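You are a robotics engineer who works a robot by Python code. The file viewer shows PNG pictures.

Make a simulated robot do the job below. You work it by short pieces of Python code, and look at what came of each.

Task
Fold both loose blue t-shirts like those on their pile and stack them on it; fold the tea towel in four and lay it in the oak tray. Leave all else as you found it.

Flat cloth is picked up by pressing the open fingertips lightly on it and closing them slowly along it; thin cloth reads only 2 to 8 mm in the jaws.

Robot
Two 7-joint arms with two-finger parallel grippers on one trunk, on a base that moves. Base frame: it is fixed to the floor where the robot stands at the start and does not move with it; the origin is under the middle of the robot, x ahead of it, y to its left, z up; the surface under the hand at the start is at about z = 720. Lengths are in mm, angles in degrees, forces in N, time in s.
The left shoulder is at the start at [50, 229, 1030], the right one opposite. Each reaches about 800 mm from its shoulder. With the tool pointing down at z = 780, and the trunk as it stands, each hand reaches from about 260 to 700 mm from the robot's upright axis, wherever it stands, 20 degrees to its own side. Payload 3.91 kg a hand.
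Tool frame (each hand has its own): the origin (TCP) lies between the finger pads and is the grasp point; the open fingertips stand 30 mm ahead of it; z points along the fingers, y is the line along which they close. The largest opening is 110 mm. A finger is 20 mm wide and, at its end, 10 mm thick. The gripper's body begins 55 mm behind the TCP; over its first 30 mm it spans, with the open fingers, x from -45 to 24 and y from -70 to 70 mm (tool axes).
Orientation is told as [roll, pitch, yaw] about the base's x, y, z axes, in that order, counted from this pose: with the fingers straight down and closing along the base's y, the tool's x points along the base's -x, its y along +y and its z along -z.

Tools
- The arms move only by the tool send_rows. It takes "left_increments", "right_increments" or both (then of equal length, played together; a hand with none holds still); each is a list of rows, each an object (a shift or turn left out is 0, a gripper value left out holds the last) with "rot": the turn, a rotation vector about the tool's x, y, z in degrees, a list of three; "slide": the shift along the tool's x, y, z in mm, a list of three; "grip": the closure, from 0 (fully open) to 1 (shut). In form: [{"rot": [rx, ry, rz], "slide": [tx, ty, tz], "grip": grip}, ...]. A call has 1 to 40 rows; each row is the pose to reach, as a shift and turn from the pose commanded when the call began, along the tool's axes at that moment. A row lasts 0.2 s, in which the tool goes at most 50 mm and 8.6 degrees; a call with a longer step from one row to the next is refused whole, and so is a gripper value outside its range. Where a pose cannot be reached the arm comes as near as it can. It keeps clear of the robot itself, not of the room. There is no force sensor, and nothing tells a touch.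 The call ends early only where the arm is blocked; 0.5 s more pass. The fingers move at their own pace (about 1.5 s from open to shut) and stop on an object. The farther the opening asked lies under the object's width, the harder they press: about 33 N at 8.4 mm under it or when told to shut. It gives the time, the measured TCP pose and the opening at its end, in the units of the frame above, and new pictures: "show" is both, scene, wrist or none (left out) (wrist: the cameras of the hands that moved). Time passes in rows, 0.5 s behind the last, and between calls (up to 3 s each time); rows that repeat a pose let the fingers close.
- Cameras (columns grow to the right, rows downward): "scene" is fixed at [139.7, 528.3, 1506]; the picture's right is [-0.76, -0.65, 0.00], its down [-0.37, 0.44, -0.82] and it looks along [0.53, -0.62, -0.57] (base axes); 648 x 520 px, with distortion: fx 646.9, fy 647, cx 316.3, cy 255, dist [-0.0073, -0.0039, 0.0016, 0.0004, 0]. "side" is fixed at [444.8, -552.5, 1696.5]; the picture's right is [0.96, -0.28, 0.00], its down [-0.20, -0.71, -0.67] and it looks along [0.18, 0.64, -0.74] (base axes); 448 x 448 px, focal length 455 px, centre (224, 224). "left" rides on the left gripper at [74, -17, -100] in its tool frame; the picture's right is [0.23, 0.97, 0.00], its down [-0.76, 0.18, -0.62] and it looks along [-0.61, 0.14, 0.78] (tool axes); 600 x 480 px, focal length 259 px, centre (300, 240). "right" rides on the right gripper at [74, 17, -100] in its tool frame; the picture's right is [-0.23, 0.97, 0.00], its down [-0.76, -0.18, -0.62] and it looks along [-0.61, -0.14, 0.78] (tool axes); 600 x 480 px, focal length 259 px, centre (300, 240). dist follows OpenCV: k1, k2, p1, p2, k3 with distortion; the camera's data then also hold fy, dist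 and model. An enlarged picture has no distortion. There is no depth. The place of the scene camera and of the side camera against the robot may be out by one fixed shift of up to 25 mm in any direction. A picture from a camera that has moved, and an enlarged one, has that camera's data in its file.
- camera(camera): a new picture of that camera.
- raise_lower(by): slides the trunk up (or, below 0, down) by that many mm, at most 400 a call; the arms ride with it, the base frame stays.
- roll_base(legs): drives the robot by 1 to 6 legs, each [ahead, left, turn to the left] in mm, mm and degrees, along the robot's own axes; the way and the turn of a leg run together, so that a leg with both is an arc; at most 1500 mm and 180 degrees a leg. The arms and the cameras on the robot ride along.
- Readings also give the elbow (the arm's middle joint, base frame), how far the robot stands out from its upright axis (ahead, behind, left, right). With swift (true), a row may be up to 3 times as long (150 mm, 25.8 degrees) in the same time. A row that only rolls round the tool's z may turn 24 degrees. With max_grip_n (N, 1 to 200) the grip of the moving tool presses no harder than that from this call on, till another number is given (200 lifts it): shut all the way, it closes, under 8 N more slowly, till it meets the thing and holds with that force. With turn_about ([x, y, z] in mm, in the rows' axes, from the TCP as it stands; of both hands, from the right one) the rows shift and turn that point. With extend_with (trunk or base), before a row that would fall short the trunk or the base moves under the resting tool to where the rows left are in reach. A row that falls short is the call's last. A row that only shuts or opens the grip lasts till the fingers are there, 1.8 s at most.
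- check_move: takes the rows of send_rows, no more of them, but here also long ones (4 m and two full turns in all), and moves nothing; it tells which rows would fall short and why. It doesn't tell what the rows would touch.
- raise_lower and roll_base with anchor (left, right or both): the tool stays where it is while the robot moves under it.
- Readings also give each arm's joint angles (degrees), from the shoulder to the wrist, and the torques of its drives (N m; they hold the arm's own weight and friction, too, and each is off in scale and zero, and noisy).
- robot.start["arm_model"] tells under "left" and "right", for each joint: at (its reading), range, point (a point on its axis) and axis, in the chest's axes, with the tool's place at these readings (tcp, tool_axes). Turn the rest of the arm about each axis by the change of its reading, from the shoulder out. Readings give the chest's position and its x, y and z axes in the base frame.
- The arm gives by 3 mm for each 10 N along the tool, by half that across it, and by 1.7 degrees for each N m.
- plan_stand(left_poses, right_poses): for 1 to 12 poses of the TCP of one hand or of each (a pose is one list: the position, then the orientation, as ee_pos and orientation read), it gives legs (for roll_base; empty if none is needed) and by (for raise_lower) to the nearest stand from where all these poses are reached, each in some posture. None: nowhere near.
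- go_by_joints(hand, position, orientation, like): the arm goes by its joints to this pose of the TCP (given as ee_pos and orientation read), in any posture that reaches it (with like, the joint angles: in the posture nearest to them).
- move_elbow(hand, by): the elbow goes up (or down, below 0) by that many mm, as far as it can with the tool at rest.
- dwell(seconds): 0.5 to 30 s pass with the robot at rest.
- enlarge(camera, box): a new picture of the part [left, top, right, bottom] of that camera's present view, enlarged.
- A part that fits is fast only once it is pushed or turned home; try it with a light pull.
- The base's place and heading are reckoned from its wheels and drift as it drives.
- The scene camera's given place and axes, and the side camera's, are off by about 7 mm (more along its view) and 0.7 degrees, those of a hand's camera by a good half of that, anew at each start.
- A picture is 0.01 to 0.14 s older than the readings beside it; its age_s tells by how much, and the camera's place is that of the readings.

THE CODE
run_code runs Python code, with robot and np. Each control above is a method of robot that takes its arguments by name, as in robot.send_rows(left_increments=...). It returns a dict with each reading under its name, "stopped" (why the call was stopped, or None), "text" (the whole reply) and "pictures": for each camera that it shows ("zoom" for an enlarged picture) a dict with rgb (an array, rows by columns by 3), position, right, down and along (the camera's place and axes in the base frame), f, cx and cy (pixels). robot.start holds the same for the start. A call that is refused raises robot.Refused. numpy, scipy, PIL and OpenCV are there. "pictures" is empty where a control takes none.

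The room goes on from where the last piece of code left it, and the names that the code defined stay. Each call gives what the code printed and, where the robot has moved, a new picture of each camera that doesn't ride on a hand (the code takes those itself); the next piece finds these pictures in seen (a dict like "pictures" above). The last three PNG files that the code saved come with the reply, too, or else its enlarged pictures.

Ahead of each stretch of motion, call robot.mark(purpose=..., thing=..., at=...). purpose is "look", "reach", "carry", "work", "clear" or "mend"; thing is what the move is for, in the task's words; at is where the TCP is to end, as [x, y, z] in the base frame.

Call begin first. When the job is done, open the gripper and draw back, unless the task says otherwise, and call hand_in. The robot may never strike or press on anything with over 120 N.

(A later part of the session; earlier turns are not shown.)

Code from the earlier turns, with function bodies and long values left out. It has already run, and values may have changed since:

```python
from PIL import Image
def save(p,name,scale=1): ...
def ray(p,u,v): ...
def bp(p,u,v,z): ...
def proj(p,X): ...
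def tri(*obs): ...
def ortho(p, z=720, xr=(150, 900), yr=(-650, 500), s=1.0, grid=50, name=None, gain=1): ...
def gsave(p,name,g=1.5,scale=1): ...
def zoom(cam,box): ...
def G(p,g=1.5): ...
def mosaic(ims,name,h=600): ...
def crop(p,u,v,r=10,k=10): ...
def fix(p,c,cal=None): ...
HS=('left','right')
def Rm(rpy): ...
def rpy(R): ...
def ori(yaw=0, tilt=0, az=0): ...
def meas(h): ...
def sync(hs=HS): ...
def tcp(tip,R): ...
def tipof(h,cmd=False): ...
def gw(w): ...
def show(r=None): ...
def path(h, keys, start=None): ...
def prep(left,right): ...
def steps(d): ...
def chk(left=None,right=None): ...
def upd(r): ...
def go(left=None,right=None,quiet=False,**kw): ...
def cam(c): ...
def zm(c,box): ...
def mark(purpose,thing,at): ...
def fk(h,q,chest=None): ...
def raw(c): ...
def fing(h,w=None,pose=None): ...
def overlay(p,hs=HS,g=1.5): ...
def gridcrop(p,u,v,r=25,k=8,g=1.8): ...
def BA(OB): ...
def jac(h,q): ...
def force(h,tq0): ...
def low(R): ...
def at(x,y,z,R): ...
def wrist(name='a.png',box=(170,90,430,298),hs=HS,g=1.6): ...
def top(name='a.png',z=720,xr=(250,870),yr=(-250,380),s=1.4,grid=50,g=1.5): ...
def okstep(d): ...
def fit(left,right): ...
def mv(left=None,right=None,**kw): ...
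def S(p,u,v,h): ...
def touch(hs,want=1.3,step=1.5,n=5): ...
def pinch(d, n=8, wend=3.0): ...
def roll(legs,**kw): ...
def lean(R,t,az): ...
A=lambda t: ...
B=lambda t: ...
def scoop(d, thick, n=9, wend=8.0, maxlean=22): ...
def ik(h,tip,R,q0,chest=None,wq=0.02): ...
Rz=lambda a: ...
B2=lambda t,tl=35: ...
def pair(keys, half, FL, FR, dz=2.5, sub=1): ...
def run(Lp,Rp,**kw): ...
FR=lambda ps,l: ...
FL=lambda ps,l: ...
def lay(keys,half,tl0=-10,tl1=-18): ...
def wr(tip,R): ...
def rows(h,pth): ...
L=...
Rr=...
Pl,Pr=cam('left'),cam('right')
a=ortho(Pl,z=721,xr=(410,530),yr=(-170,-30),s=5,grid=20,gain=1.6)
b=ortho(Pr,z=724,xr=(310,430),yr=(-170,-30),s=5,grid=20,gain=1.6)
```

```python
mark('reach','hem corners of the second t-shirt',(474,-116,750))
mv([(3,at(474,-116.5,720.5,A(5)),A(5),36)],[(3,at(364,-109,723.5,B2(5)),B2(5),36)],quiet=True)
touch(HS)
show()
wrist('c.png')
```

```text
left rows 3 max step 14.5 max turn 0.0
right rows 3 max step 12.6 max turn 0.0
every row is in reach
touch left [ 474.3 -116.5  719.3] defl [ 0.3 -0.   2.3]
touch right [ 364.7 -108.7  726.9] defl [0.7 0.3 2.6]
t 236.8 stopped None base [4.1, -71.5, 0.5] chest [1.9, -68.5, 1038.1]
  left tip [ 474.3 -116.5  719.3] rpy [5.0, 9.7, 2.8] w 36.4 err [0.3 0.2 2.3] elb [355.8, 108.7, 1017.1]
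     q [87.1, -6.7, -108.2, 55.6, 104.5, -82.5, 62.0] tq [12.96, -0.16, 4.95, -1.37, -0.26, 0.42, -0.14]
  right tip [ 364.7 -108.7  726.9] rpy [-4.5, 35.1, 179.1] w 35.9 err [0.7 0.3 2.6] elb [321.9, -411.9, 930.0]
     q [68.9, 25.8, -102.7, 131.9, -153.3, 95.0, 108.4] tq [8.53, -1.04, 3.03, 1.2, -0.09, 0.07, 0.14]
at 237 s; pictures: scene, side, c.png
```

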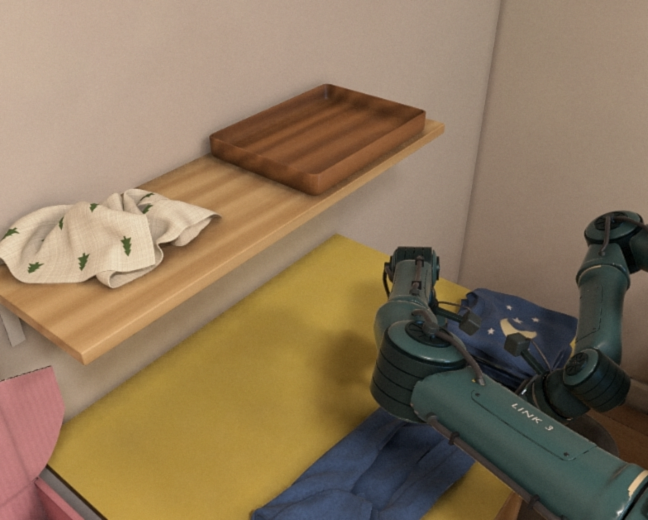

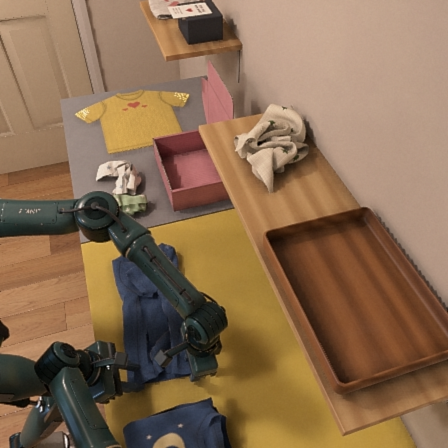

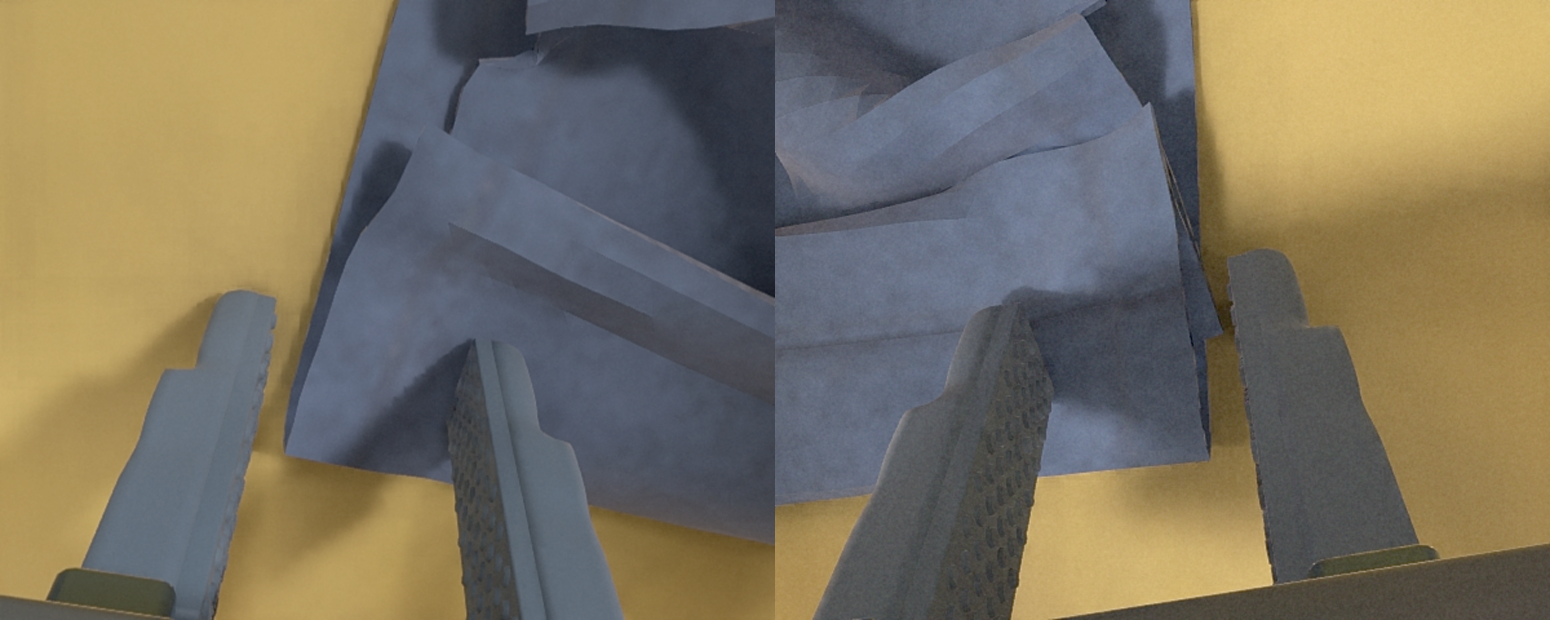

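```python
scoop({'left':90,'right':90},3.4,n=8,wend=4.,maxlean=14)
wrist('c.png')
```

```text
left rows 11 max step 2.1 max turn 2.6
right rows 11 max step 2.0 max turn 2.6
every row is in reach
t 239.7 stopped None base [4.1, -71.5, 0.5] chest [2.1, -68.7, 1037.6]
  left tip [ 474.6 -101.4  719.9] rpy [14.1, 9.2, 4.2] w 3.4 err [ 1.1 -0.8  1.6] elb [350.9, 84.1, 1021.1]
     q [88.3, -11.4, -113.2, 50.5, 105.6, -88.1, 62.3] tq [14.72, 0.57, 4.34, -1.7, -0.28, -0.19, -0.11]
  right tip [364.3 -93.4 727.4] rpy [-17.3, 34.4, 171.6] w 2.6 err [ 0.7 -0.5  2.2] elb [308.0, -432.0, 920.0]
     q [65.9, 29.9, -101.5, 133.6, -159.3, 86.5, 111.8] tq [7.86, -0.38, 3.08, 1.89, -0.04, -0.09, 0.16]
at 240 s; pictures: scene, side, c.png
```

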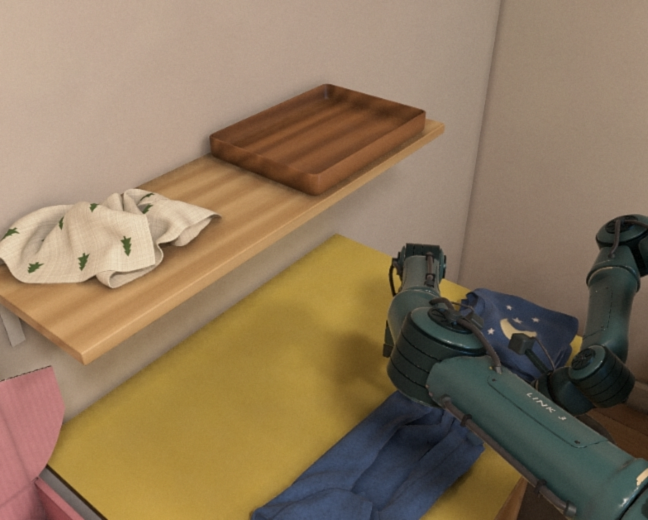

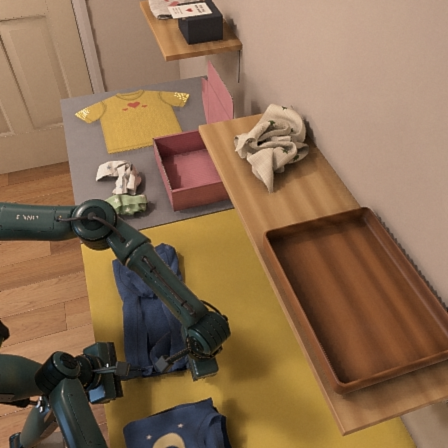

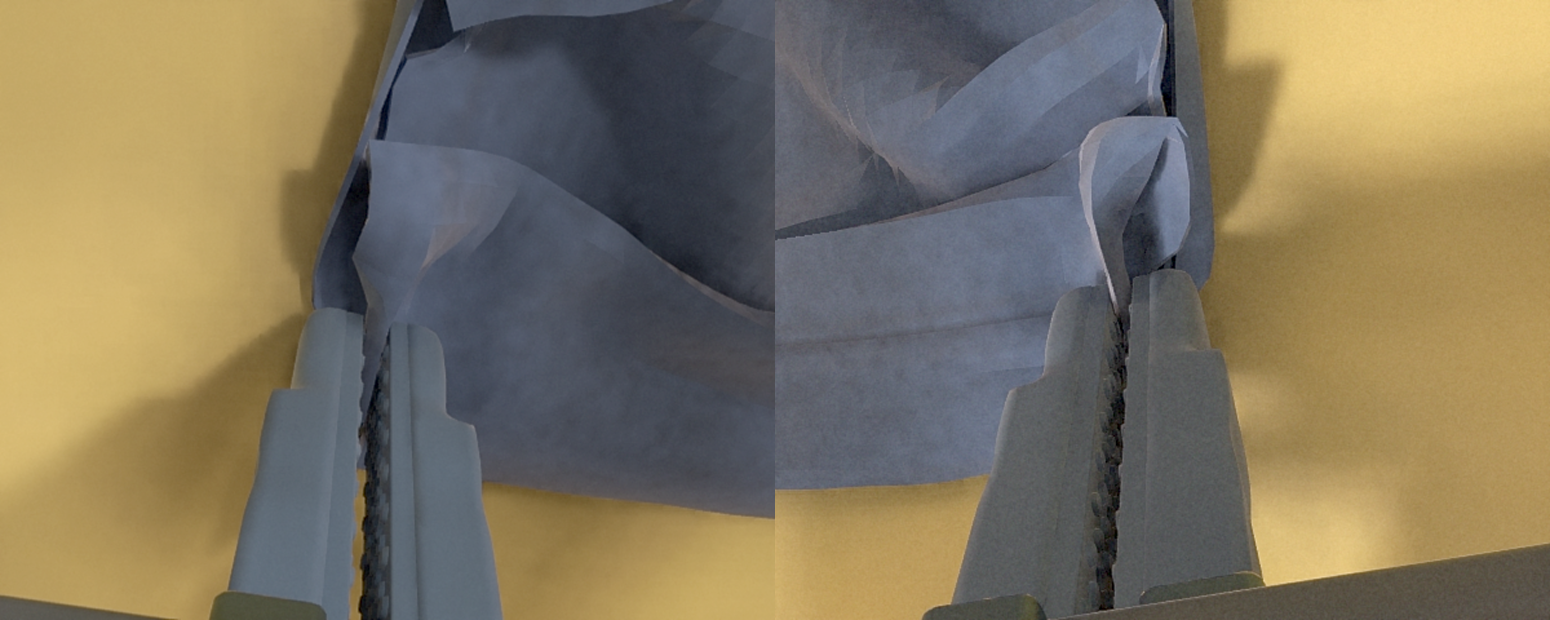

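```python
mark('work','second t-shirt: fold hem up to the collar',(481,205,765))
L=[(2,(475,-96,748),None,None),(4,(475.5,-78,795),None,None),(7,(476,-48,834),A(8),None)]
Rr=[(2,(364.5,-89,754),None,None),(4,(365,-72,799),None,None),(7,(365.5,-44,836),B2(8),None)]
mv(L,Rr)
mosaic([G(cam('left'),1.6),G(cam('right'),1.6)],'c.png',600)
mosaic([G(zm('side',[70,230,270,430]),1.5),G(zm('scene',[230,270,540,520]),1.5)],'b.png',700)
```

```text
left rows 7 max step 25.5 max turn 2.3
right rows 7 max step 24.3 max turn 2.9
every row is in reach
t 241.6 stopped None base [4.0, -71.5, 0.5] chest [2.5, -68.6, 1037.5]
  left tip [476.6 -47.6 834.2] rpy [8.6, 9.7, 3.4] w 3.4 err [0.7 0.3 0.1] elb [356.2, 173.1, 1093.0]
     q [101.3, 5.2, -105.8, 69.9, 110.9, -92.3, 63.5] tq [16.54, 0.42, 7.5, -2.22, 0.15, -0.25, -0.17]
  right tip [366.3 -44.2 836.4] rpy [-8.5, 34.8, 176.5] w 2.6 err [ 0.8 -0.2  0.5] elb [360.1, -344.9, 1006.0]
     q [84.1, 13.1, -90.7, 129.9, -130.5, 101.0, 113.9] tq [11.17, -0.15, 5.62, 0.3, -0.49, 0.17, 0.09]
at 242 s; pictures: scene, side, c.png, b.png
```

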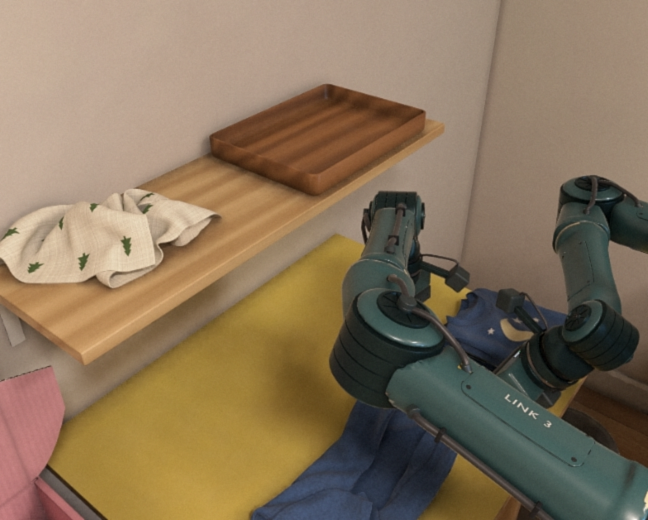

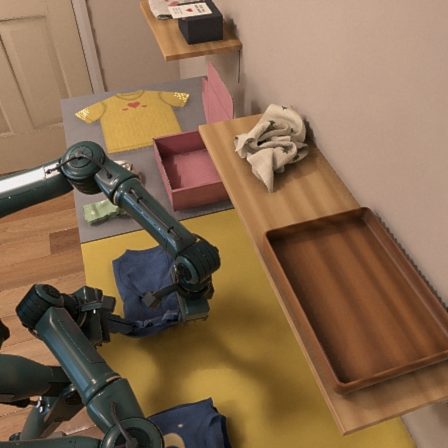

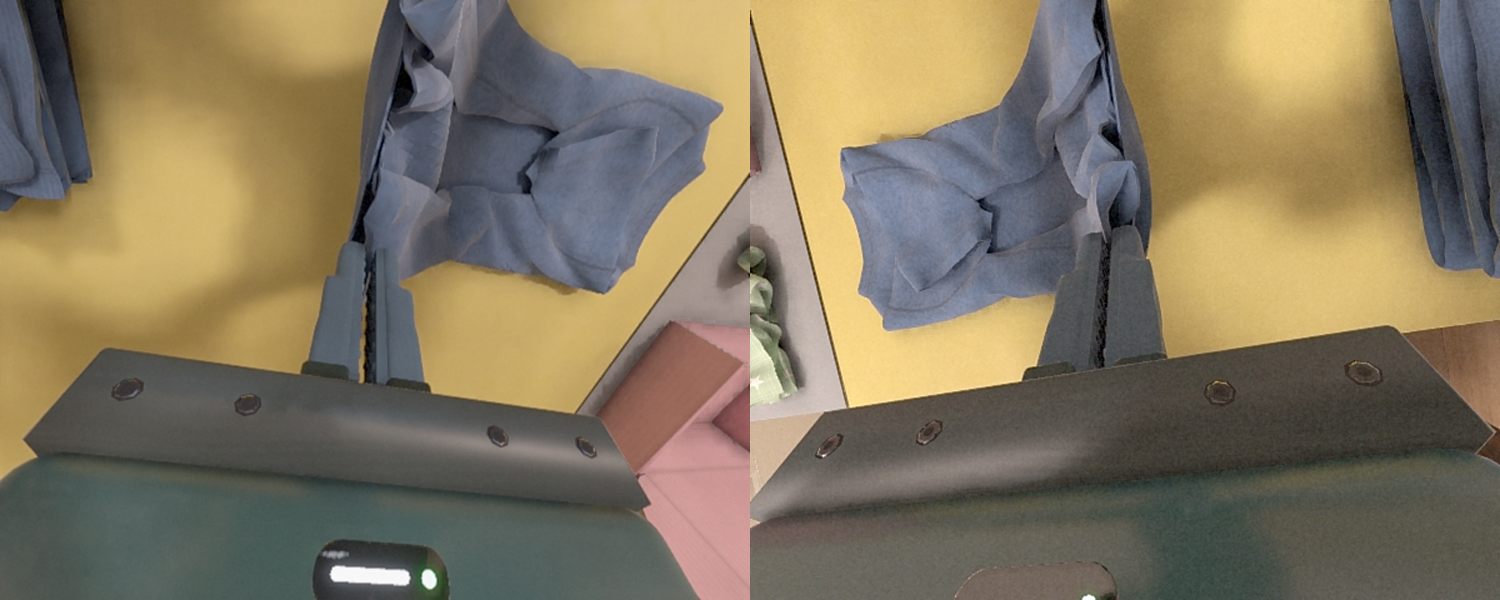

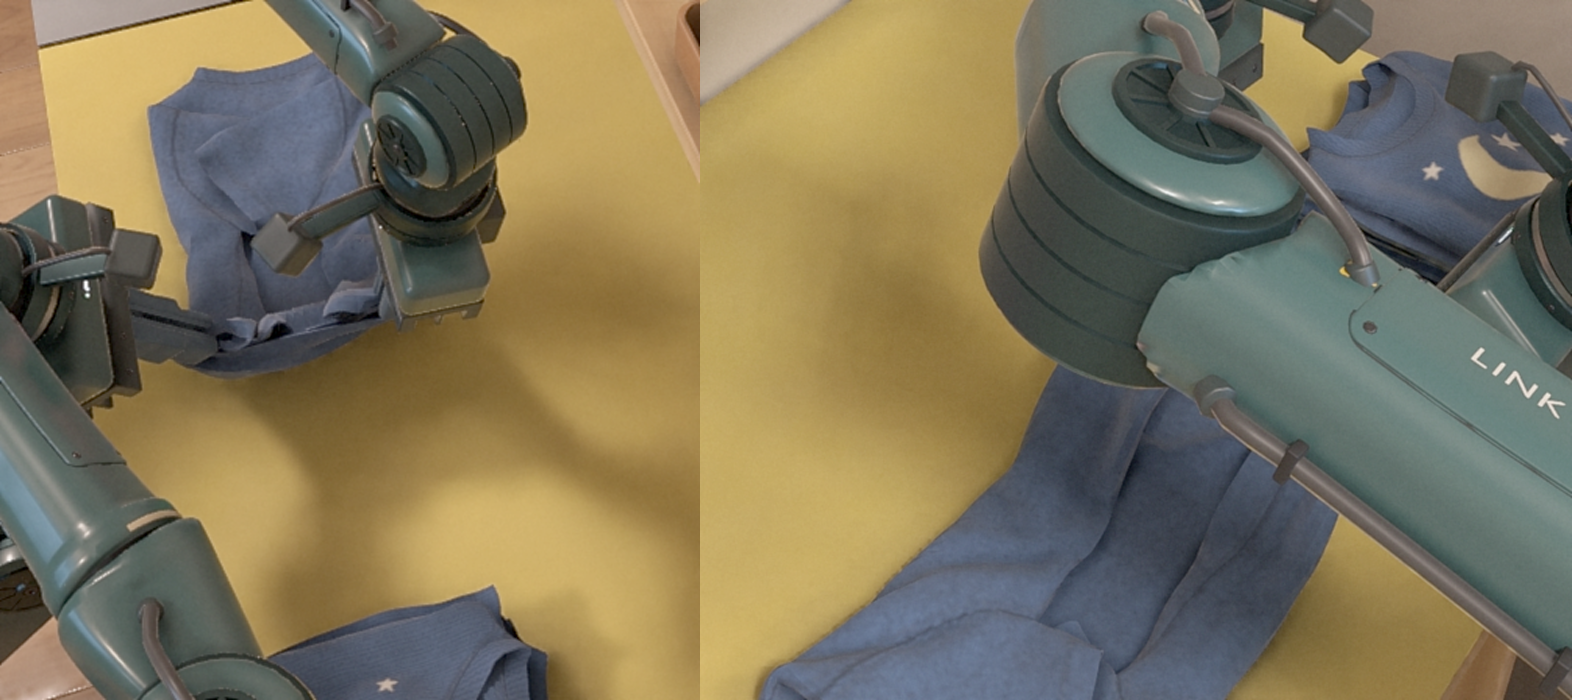

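```python
r=roll([[0,200,0]])
mosaic([G(cam('left'),1.6),G(cam('right'),1.6)],'c.png',600)
ortho(zm('side',[70,195,330,448]),z=726,xr=(280,580),yr=(-60,320),s=2.2,grid=50,gain=1.5,name='b.png')
```

```text
t 247.9 stopped None base [-0.7, 127.7, 0.6] chest [1.0, 127.8, 1037.5]
  left tip [475.  149.7 834. ] rpy [8.6, 9.7, 3.5] w 3.4 err [0. 0. 0.] elb [354.0, 369.1, 1093.1]
     q [101.3, 5.0, -105.8, 69.8, 110.8, -92.3, 63.6] tq [17.01, 0.65, 6.86, -2.29, 0.01, -0.22, -0.12]
  right tip [365.  153.1 836.6] rpy [-8.6, 34.9, 176.7] w 2.6 err [0. 0. 0.] elb [359.1, -146.9, 1006.0]
     q [84.1, 13.1, -90.7, 129.9, -130.6, 101.0, 113.9] tq [10.39, -0.35, 5.26, 0.22, -0.59, 0.15, 0.09]
stands out [570.0, 300.0, 310.0, 340.0]
at 248 s; pictures: scene, side, c.png, b.png
```

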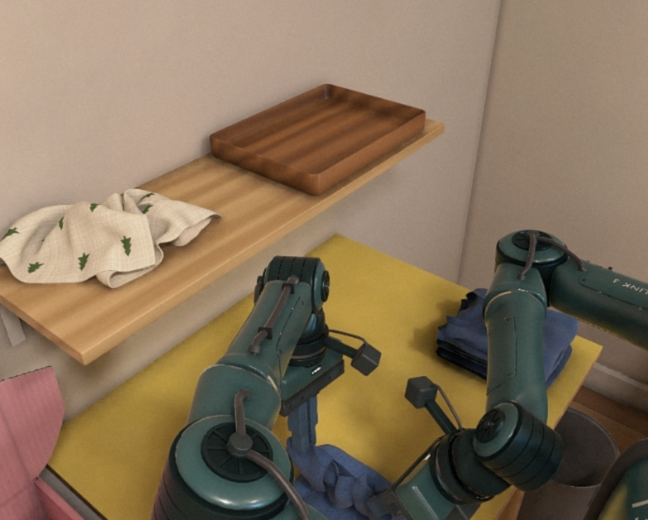

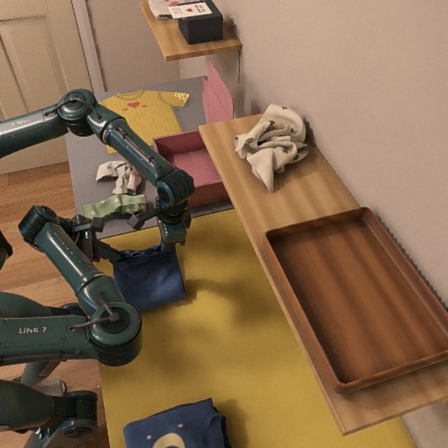

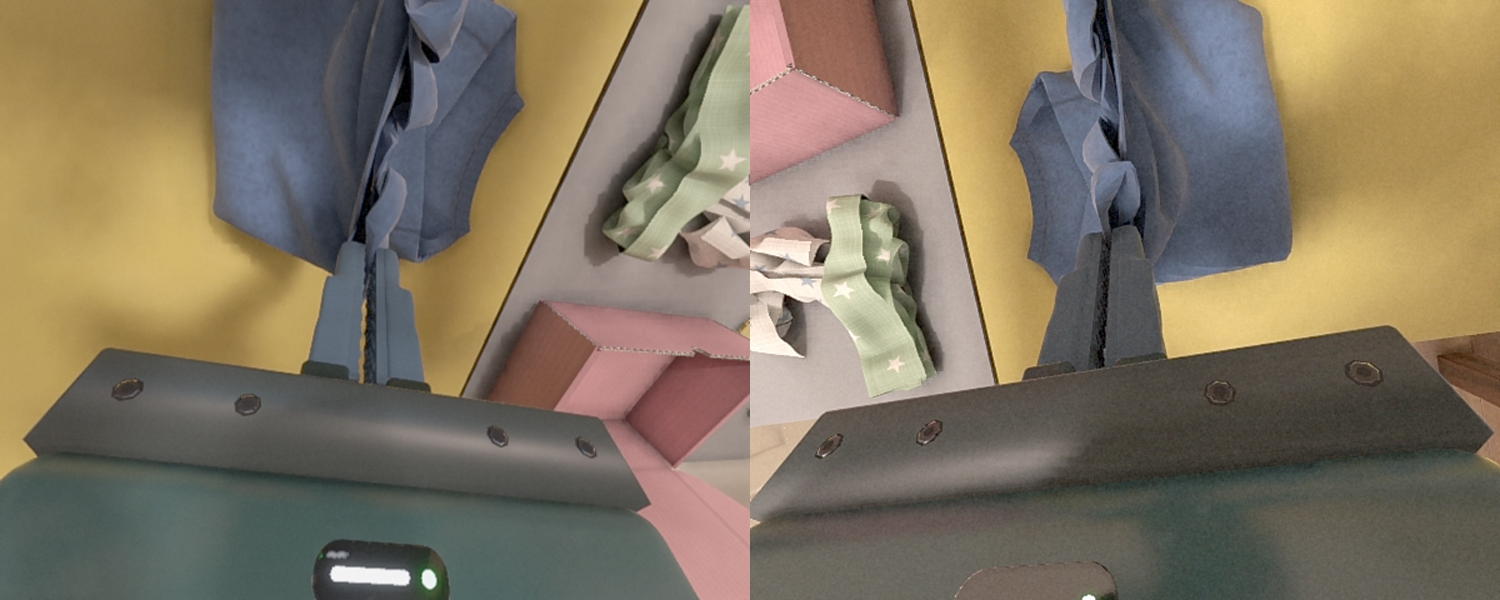

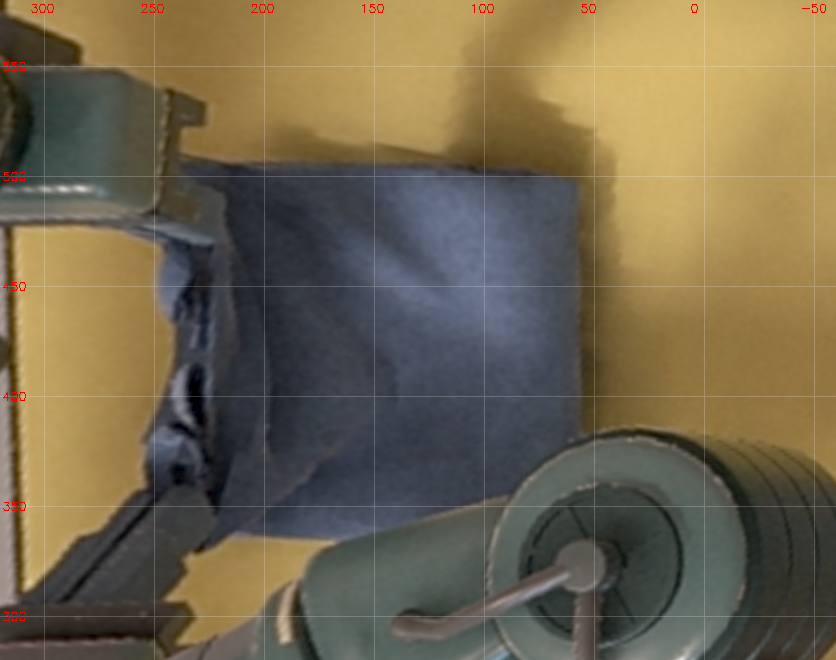

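```python
L=[(3,(477,180,806),A(-8),None),(6,(478.5,199,770),A(-22),None),(9,(479.5,207,745),A(-32),None)]
Rr=[(3,(366,180,806),B2(-8),None),(6,(367,196,772),B2(-22),None),(9,(368,202,749),B2(-32),None)]
mv(L,Rr)
mosaic([G(cam('left'),1.6),G(cam('right'),1.6)],'c.png',600)
ortho(zm('side',[70,195,330,448]),z=730,xr=(280,580),yr=(-60,320),s=2.2,grid=50,gain=1.5,name='b.png')
```

```text
left rows 9 max step 19.5 max turn 6.0
right rows 9 max step 18.7 max turn 6.0
every row is in reach
t 250.8 stopped None base [-0.7, 128.0, 0.6] chest [1.4, 128.3, 1036.4]
  left tip [479.4 206.  745.2] rpy [-32.2, 9.5, -3.5] w 3.4 err [-0.1 -1.   0.1] elb [304.8, 526.2, 990.0]
     q [80.3, 35.7, -94.9, 83.3, 115.3, -64.4, 36.7] tq [15.86, 0.17, 8.19, 0.62, 0.45, 0.34, -0.08]
  right tip [367.8 203.  749. ] rpy [38.4, 27.8, -157.9] w 2.6 err [-0.2  1.1 -0. ] elb [332.2, 38.9, 1022.0]
     q [88.8, -22.5, -114.1, 89.6, -112.7, 107.2, 102.3] tq [10.2, -0.42, 4.74, -0.62, -0.28, 0.72, 0.11]
at 251 s; pictures: scene, side, c.png, b.png
```

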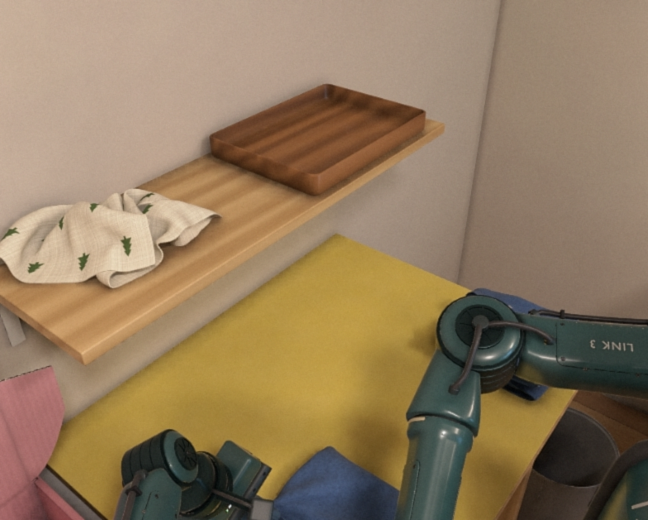

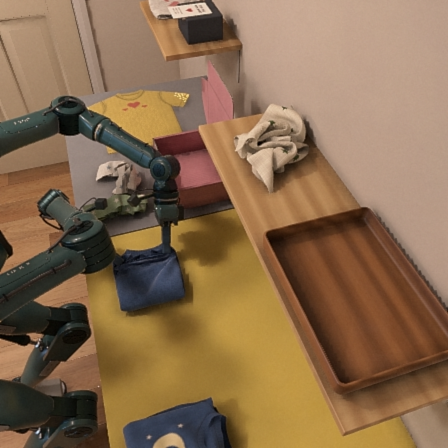

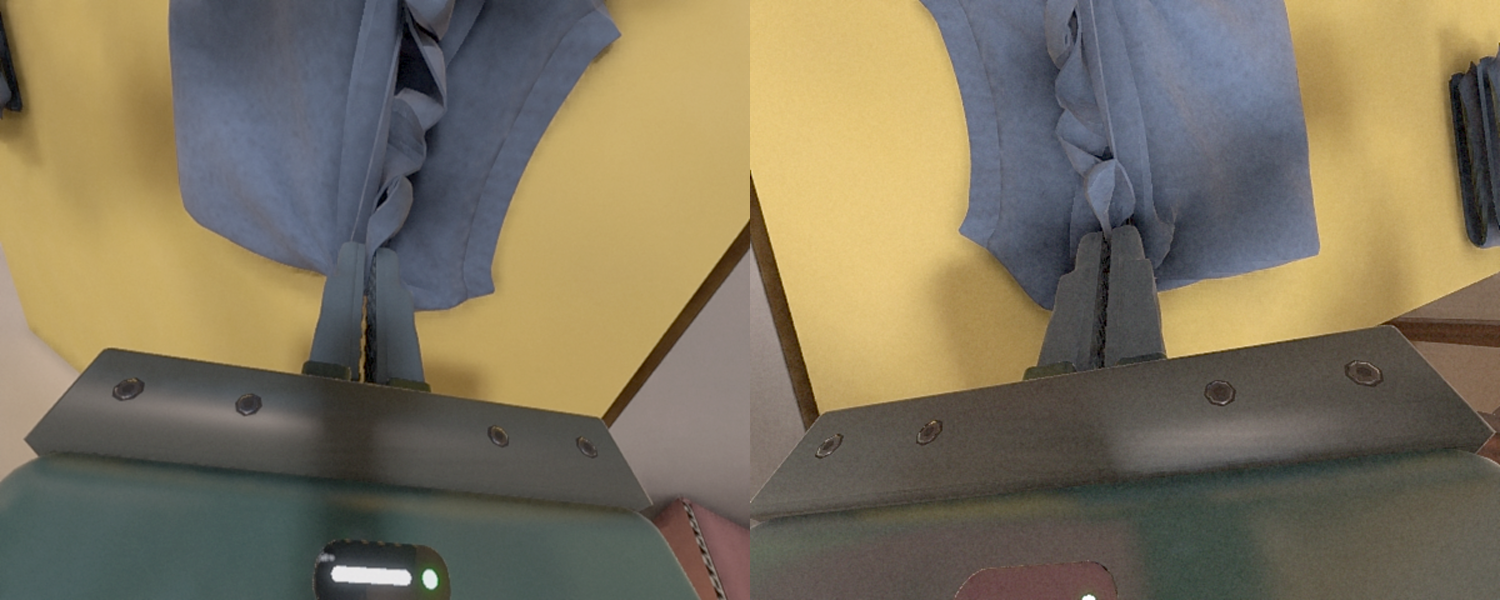

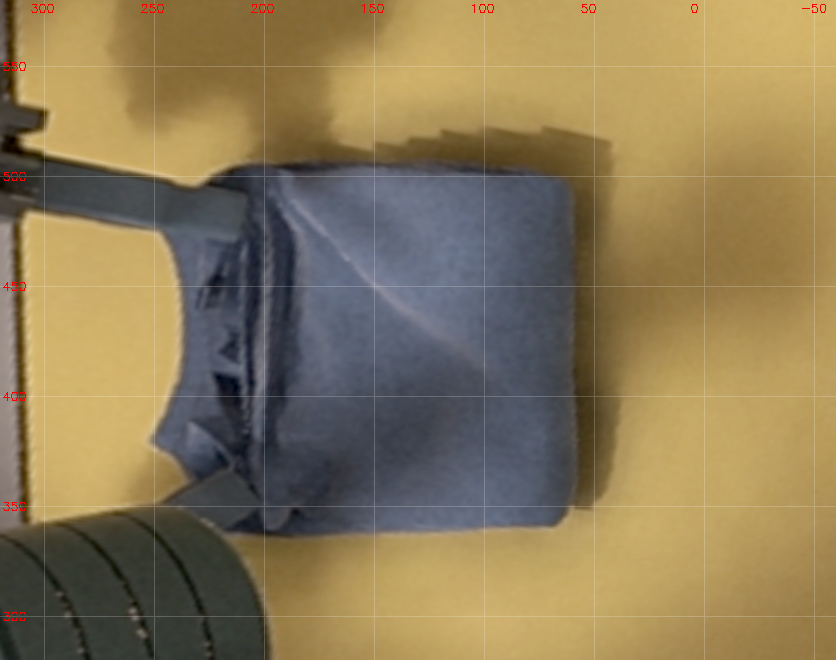

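```python
mark('clear','second t-shirt hem',(479,240,800))
L=[(2,(479.5,212,740),A(-34),None),(4,(479.5,215,739),None,16),(7,(480,240,739),A(-30),18),(9,(480,248,752),A(-20),30),(12,(480,243,772),A(-7),46)]
Rr=[(2,(368,208,744),B2(-34),None),(4,(368,211,743),None,16),(7,(368,238,744),B2(-30),18),(9,(368,247,757),B2(-20),30),(12,(368,243,776),B2(-7),46)]
mv(L,Rr)
wrist('c.png',box=(150,40,450,280))
ortho(zm('side',[70,195,330,448]),z=728,xr=(280,580),yr=(-60,320),s=2.2,grid=50,gain=1.5,name='b.png')
```

```text
left rows 12 max step 10.0 max turn 5.3
right rows 12 max step 10.7 max turn 5.3
every row is in reach
t 253.7 stopped None base [-0.7, 128.0, 0.6] chest [0.9, 128.2, 1038.0]
  left tip [480.  242.8 772.2] rpy [-6.6, 10.1, 0.9] w 46.3 err [-0.  -0.3  0.2] elb [328.2, 492.9, 1048.8]
     q [93.2, 28.7, -104.0, 83.7, 106.5, -78.6, 52.5] tq [16.67, -0.46, 7.67, -0.51, 0.1, -0.01, -0.07]
  right tip [368.  243.9 776.5] rpy [10.1, 34.4, -172.4] w 46.3 err [0.  0.9 0.5] elb [350.2, -9.9, 1004.9]
     q [84.4, -12.5, -101.5, 100.8, -126.5, 101.8, 110.0] tq [10.0, -1.59, 5.82, 0.04, -0.56, 0.48, 0.19]
at 254 s; pictures: scene, side, c.png, b.png
```

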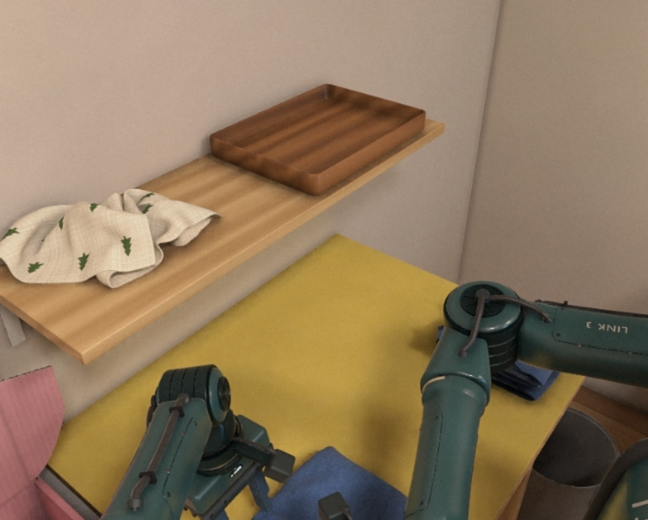

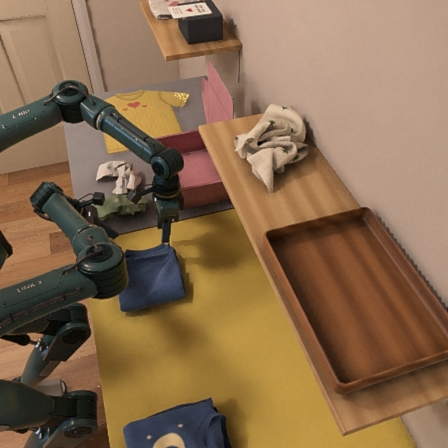

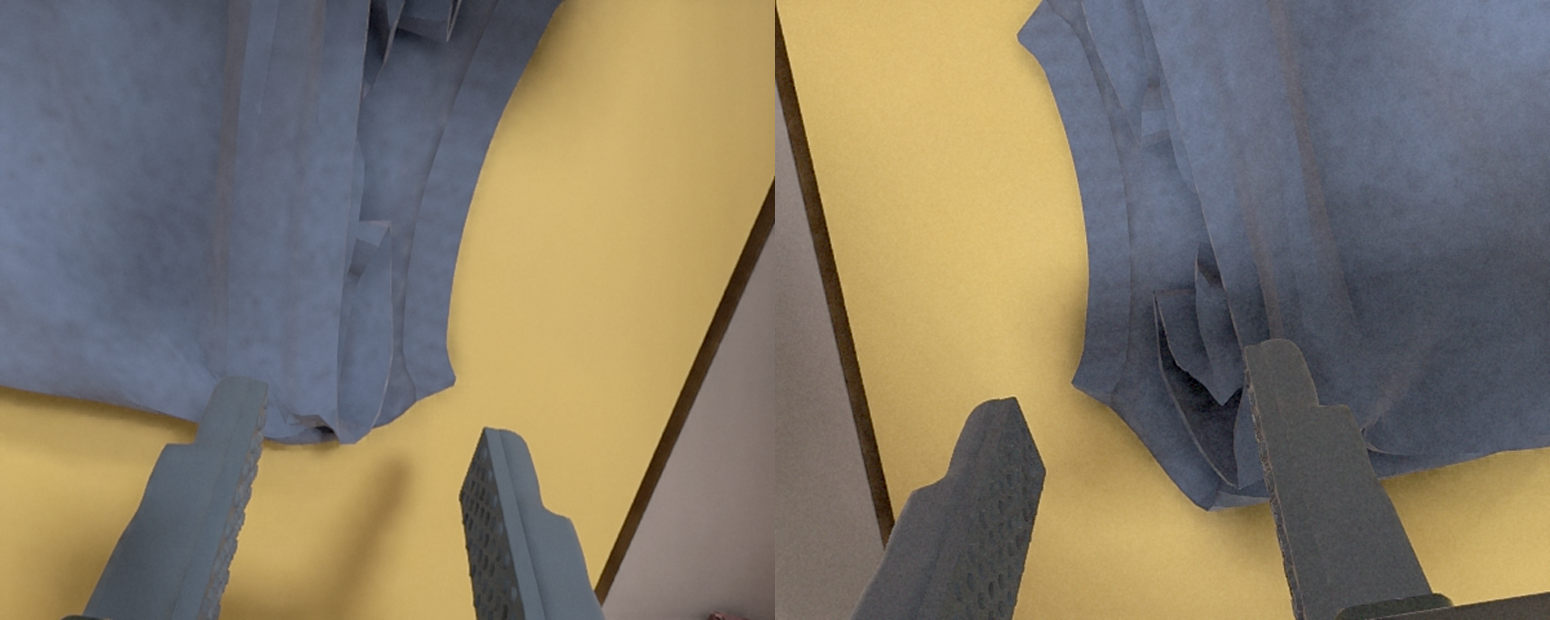

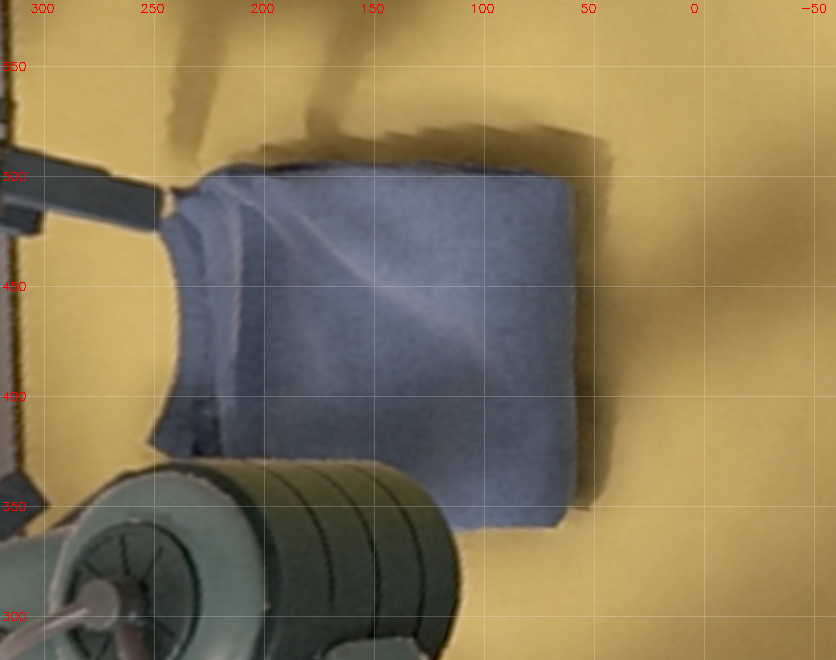

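```python
pl=zoom('left',(150,20,450,260)); pr=zoom('right',(150,20,450,260))
ims=[]
for z in (722,738):
    ims.append(np.hstack([ortho(p,z=z,xr=(310,530),yr=(150,300),s=2.6,grid=20,gain=1.7) for p in (pl,pr)]))
Image.fromarray(np.hstack(ims)).save('a.png')
```

```text
at 254 s; pictures: a.png
```

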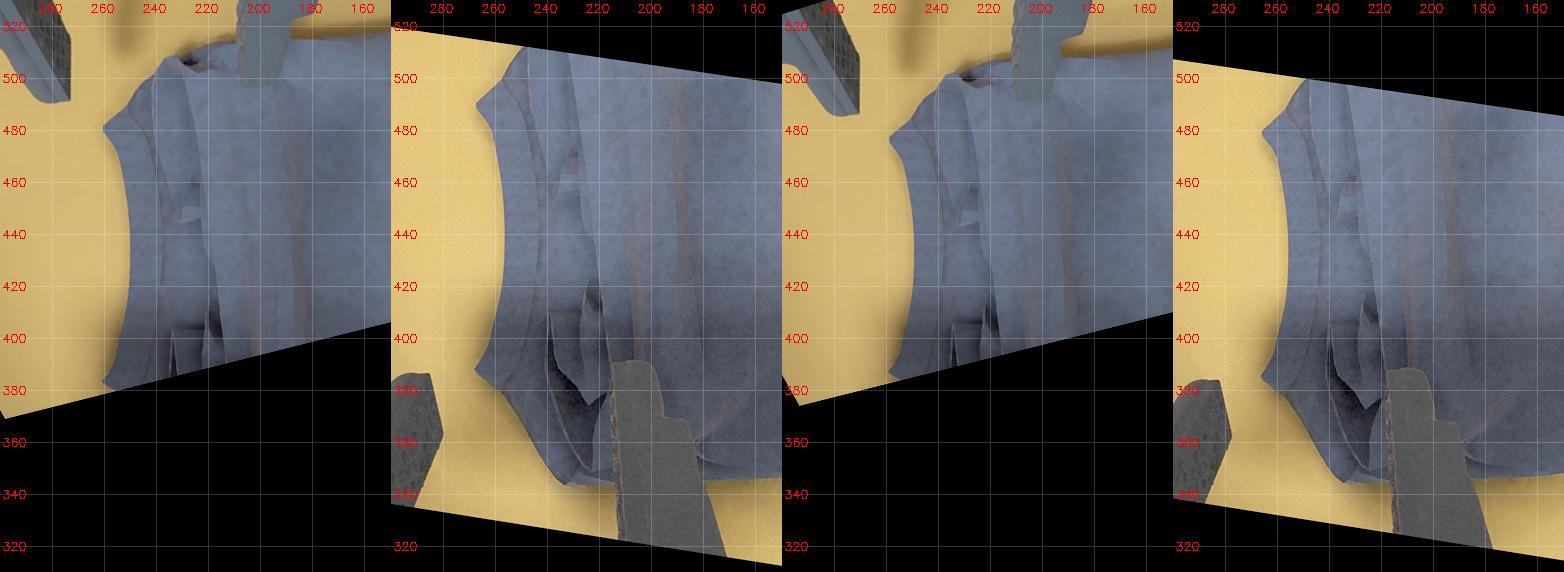

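```python
mark('reach','folded second t-shirt, collar end',(482,235,750))
mv([(2,(482,237,748),A(-6),56),(4,at(482,235.5,720.5,A(-6)),None,56)],[(2,(369,231,754),B2(-6),55),(4,at(369,229,724,B2(-6)),None,55)],quiet=True)
touch(HS)
show()
wrist('c.png',box=(150,60,450,300))
```

```text
left rows 4 max step 16.1 max turn 0.5
right rows 4 max step 15.4 max turn 0.5
every row is in reach
touch left [482.2 234.1 722.4] defl [ 0.2 -1.4  1.8]
touch right [368.4 229.6 729.2] defl [-0.6  0.6  1.4]
t 255.3 stopped None base [-0.7, 128.0, 0.6] chest [0.6, 127.9, 1038.1]
  left tip [482.2 234.1 722.4] rpy [-5.9, 10.2, 1.0] w 56.4 err [ 0.2 -1.3  1.7] elb [334.1, 478.0, 1021.8]
     q [87.8, 25.5, -105.3, 79.8, 103.1, -75.1, 51.9] tq [14.73, 0.35, 6.42, -0.58, 0.04, -0.14, -0.14]
  right tip [368.4 229.6 729.2] rpy [8.7, 34.4, -173.2] w 55.1 err [-0.6  0.5  1.4] elb [350.1, -23.0, 981.1]
     q [80.2, -10.1, -107.4, 101.5, -131.9, 97.3, 112.7] tq [8.7, -2.19, 4.14, -0.09, -0.2, 0.04, 0.21]
at 255 s; pictures: scene, side, c.png
```

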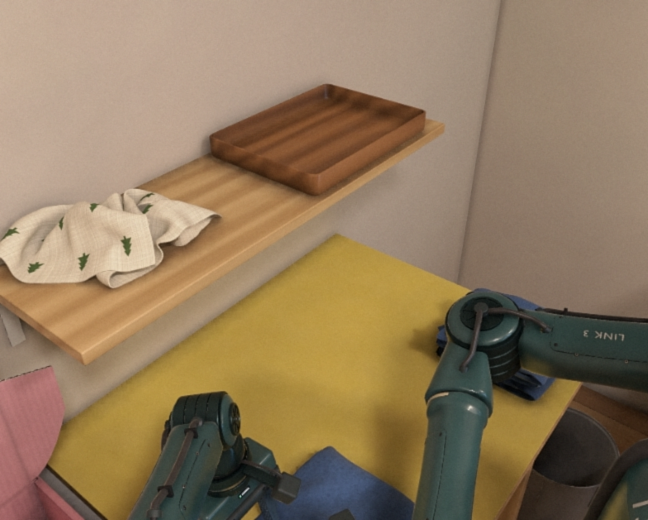

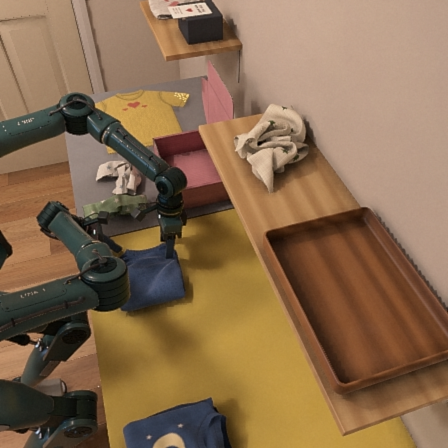

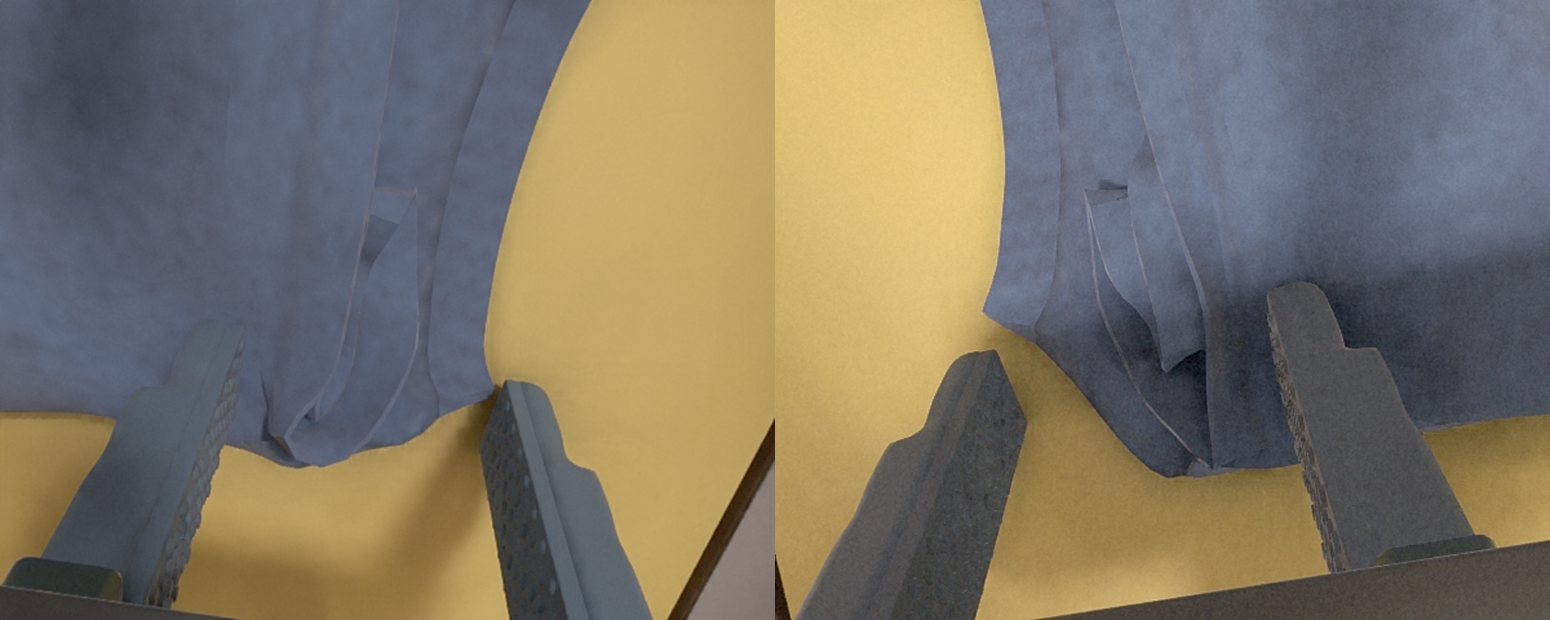

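```python
scoop({'left':-90,'right':-90},6.5,n=10,wend=8.,maxlean=22)
wrist('c.png',box=(150,60,450,300))
```

```text
left rows 13 max step 2.5 max turn 4.7
right rows 13 max step 2.7 max turn 4.8
every row is in reach
t 263.2 stopped None base [-0.7, 128.0, 0.6] chest [0.6, 128.1, 1037.7]
  left tip [482.9 211.3 723.4] rpy [-22.1, 10.0, -1.9] w 7.8 err [ 0.1 -0.2  1.5] elb [320.0, 503.0, 999.1]
     q [82.6, 30.8, -99.6, 80.6, 109.6, -67.0, 42.5] tq [14.77, 0.01, 7.04, 0.16, 0.2, 0.27, -0.1]
  right tip [369.8 206.4 730.7] rpy [25.8, 31.6, -164.0] w 7.8 err [0.1 0.9 0.9] elb [344.2, -0.1, 987.1]
     q [81.5, -14.7, -109.7, 95.9, -125.2, 105.2, 105.9] tq [9.29, -1.43, 4.29, 0.09, 0.04, 0.39, 0.11]
at 263 s; pictures: scene, side, c.png
```

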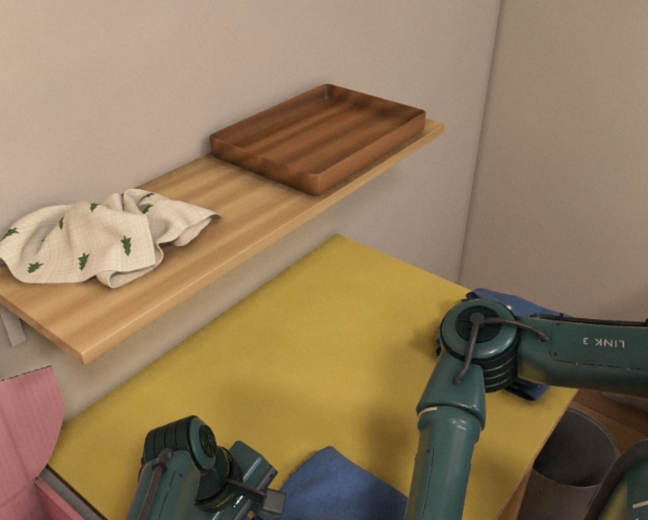

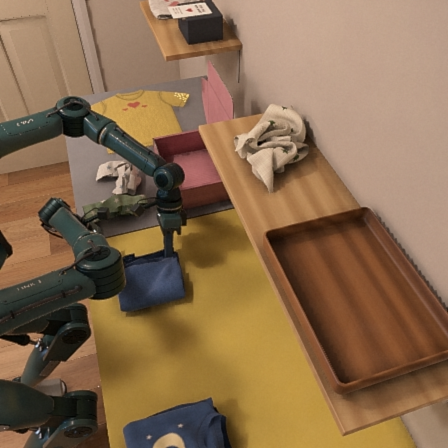

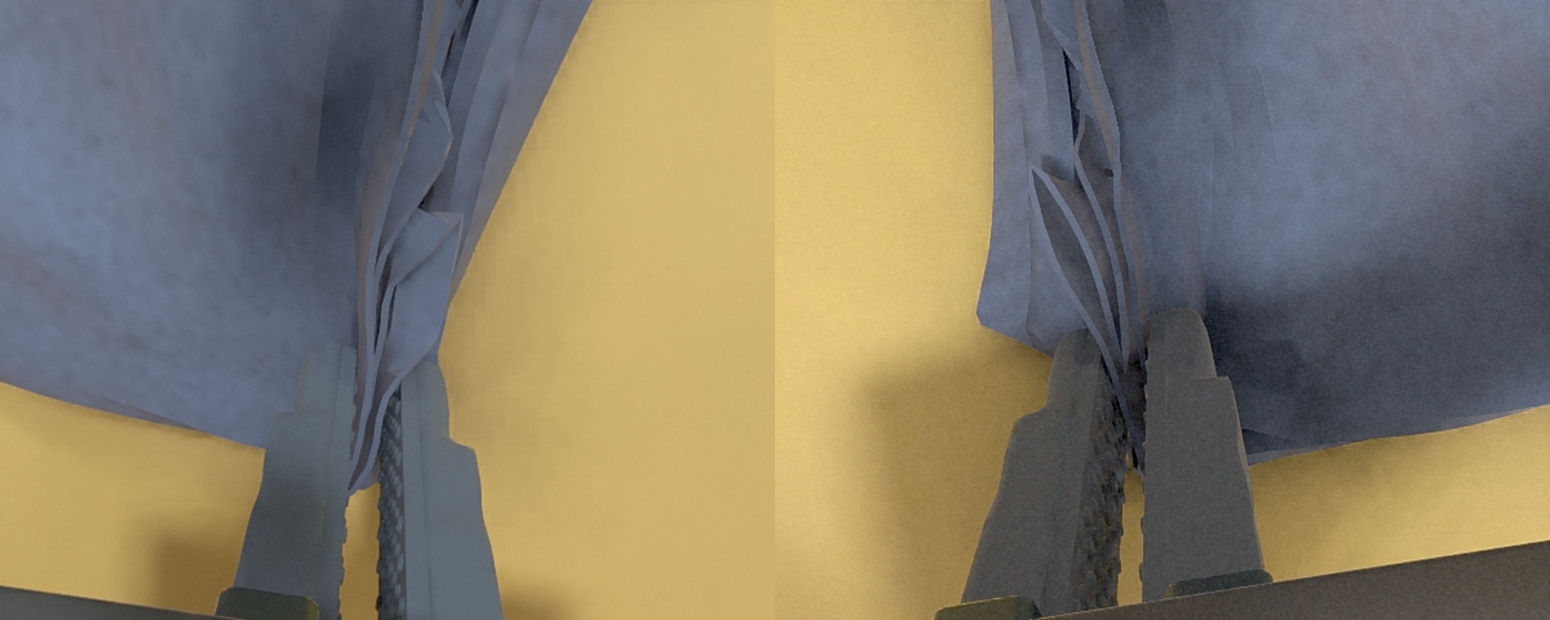

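```python
FL=lambda ps,l:Rz(ps*0.93)@A(l)
mark('carry','folded second t-shirt to the pile',(462,-237,815))
L=[(2,(483,208,745),A(-21),None),(5,(483.5,183,805),A(-14),None),(8,(484,135,860),A(-4),None),(11,(484.5,85,897),A(4),None)]
Rr=[(2,(369.5,203,751),B2(-21),None),(5,(369,180,808),B2(-14),None),(8,(368,135,860),B2(-4),None),(11,(367.5,88,896),B2(4),None)]
mv(L,Rr)
mosaic([G(cam('left'),1.6),G(cam('right'),1.6)],'c.png',600)
mosaic([G(zm('side',[70,200,270,400]),1.5),G(zm('scene',[200,270,510,520]),1.5)],'b.png',700)
```

```text
left rows 11 max step 27.2 max turn 3.4
right rows 11 max step 25.7 max turn 3.4
every row is in reach
t 265.9 stopped None base [-0.7, 128.0, 0.6] chest [1.0, 128.3, 1037.2]
  left tip [484.   84.1 896.9] rpy [4.5, 9.8, 2.6] w 7.0 err [-0.5 -0.9 -0.1] elb [346.9, 313.1, 1109.0]
     q [104.1, -5.4, -99.2, 54.6, 113.8, -98.4, 60.8] tq [17.48, 2.21, 6.43, -1.99, -0.01, -0.01, -0.05]
  right tip [367.   88.8 896.2] rpy [-3.2, 35.3, -179.9] w 7.0 err [-0.6  0.8  0.1] elb [336.9, -205.9, 1108.9]
     q [104.6, 24.4, -92.5, 137.4, -112.1, 93.8, 112.7] tq [10.41, -0.62, 4.49, -2.17, -0.46, 0.31, 0.15]
at 267 s; pictures: scene, side, c.png, b.png
```

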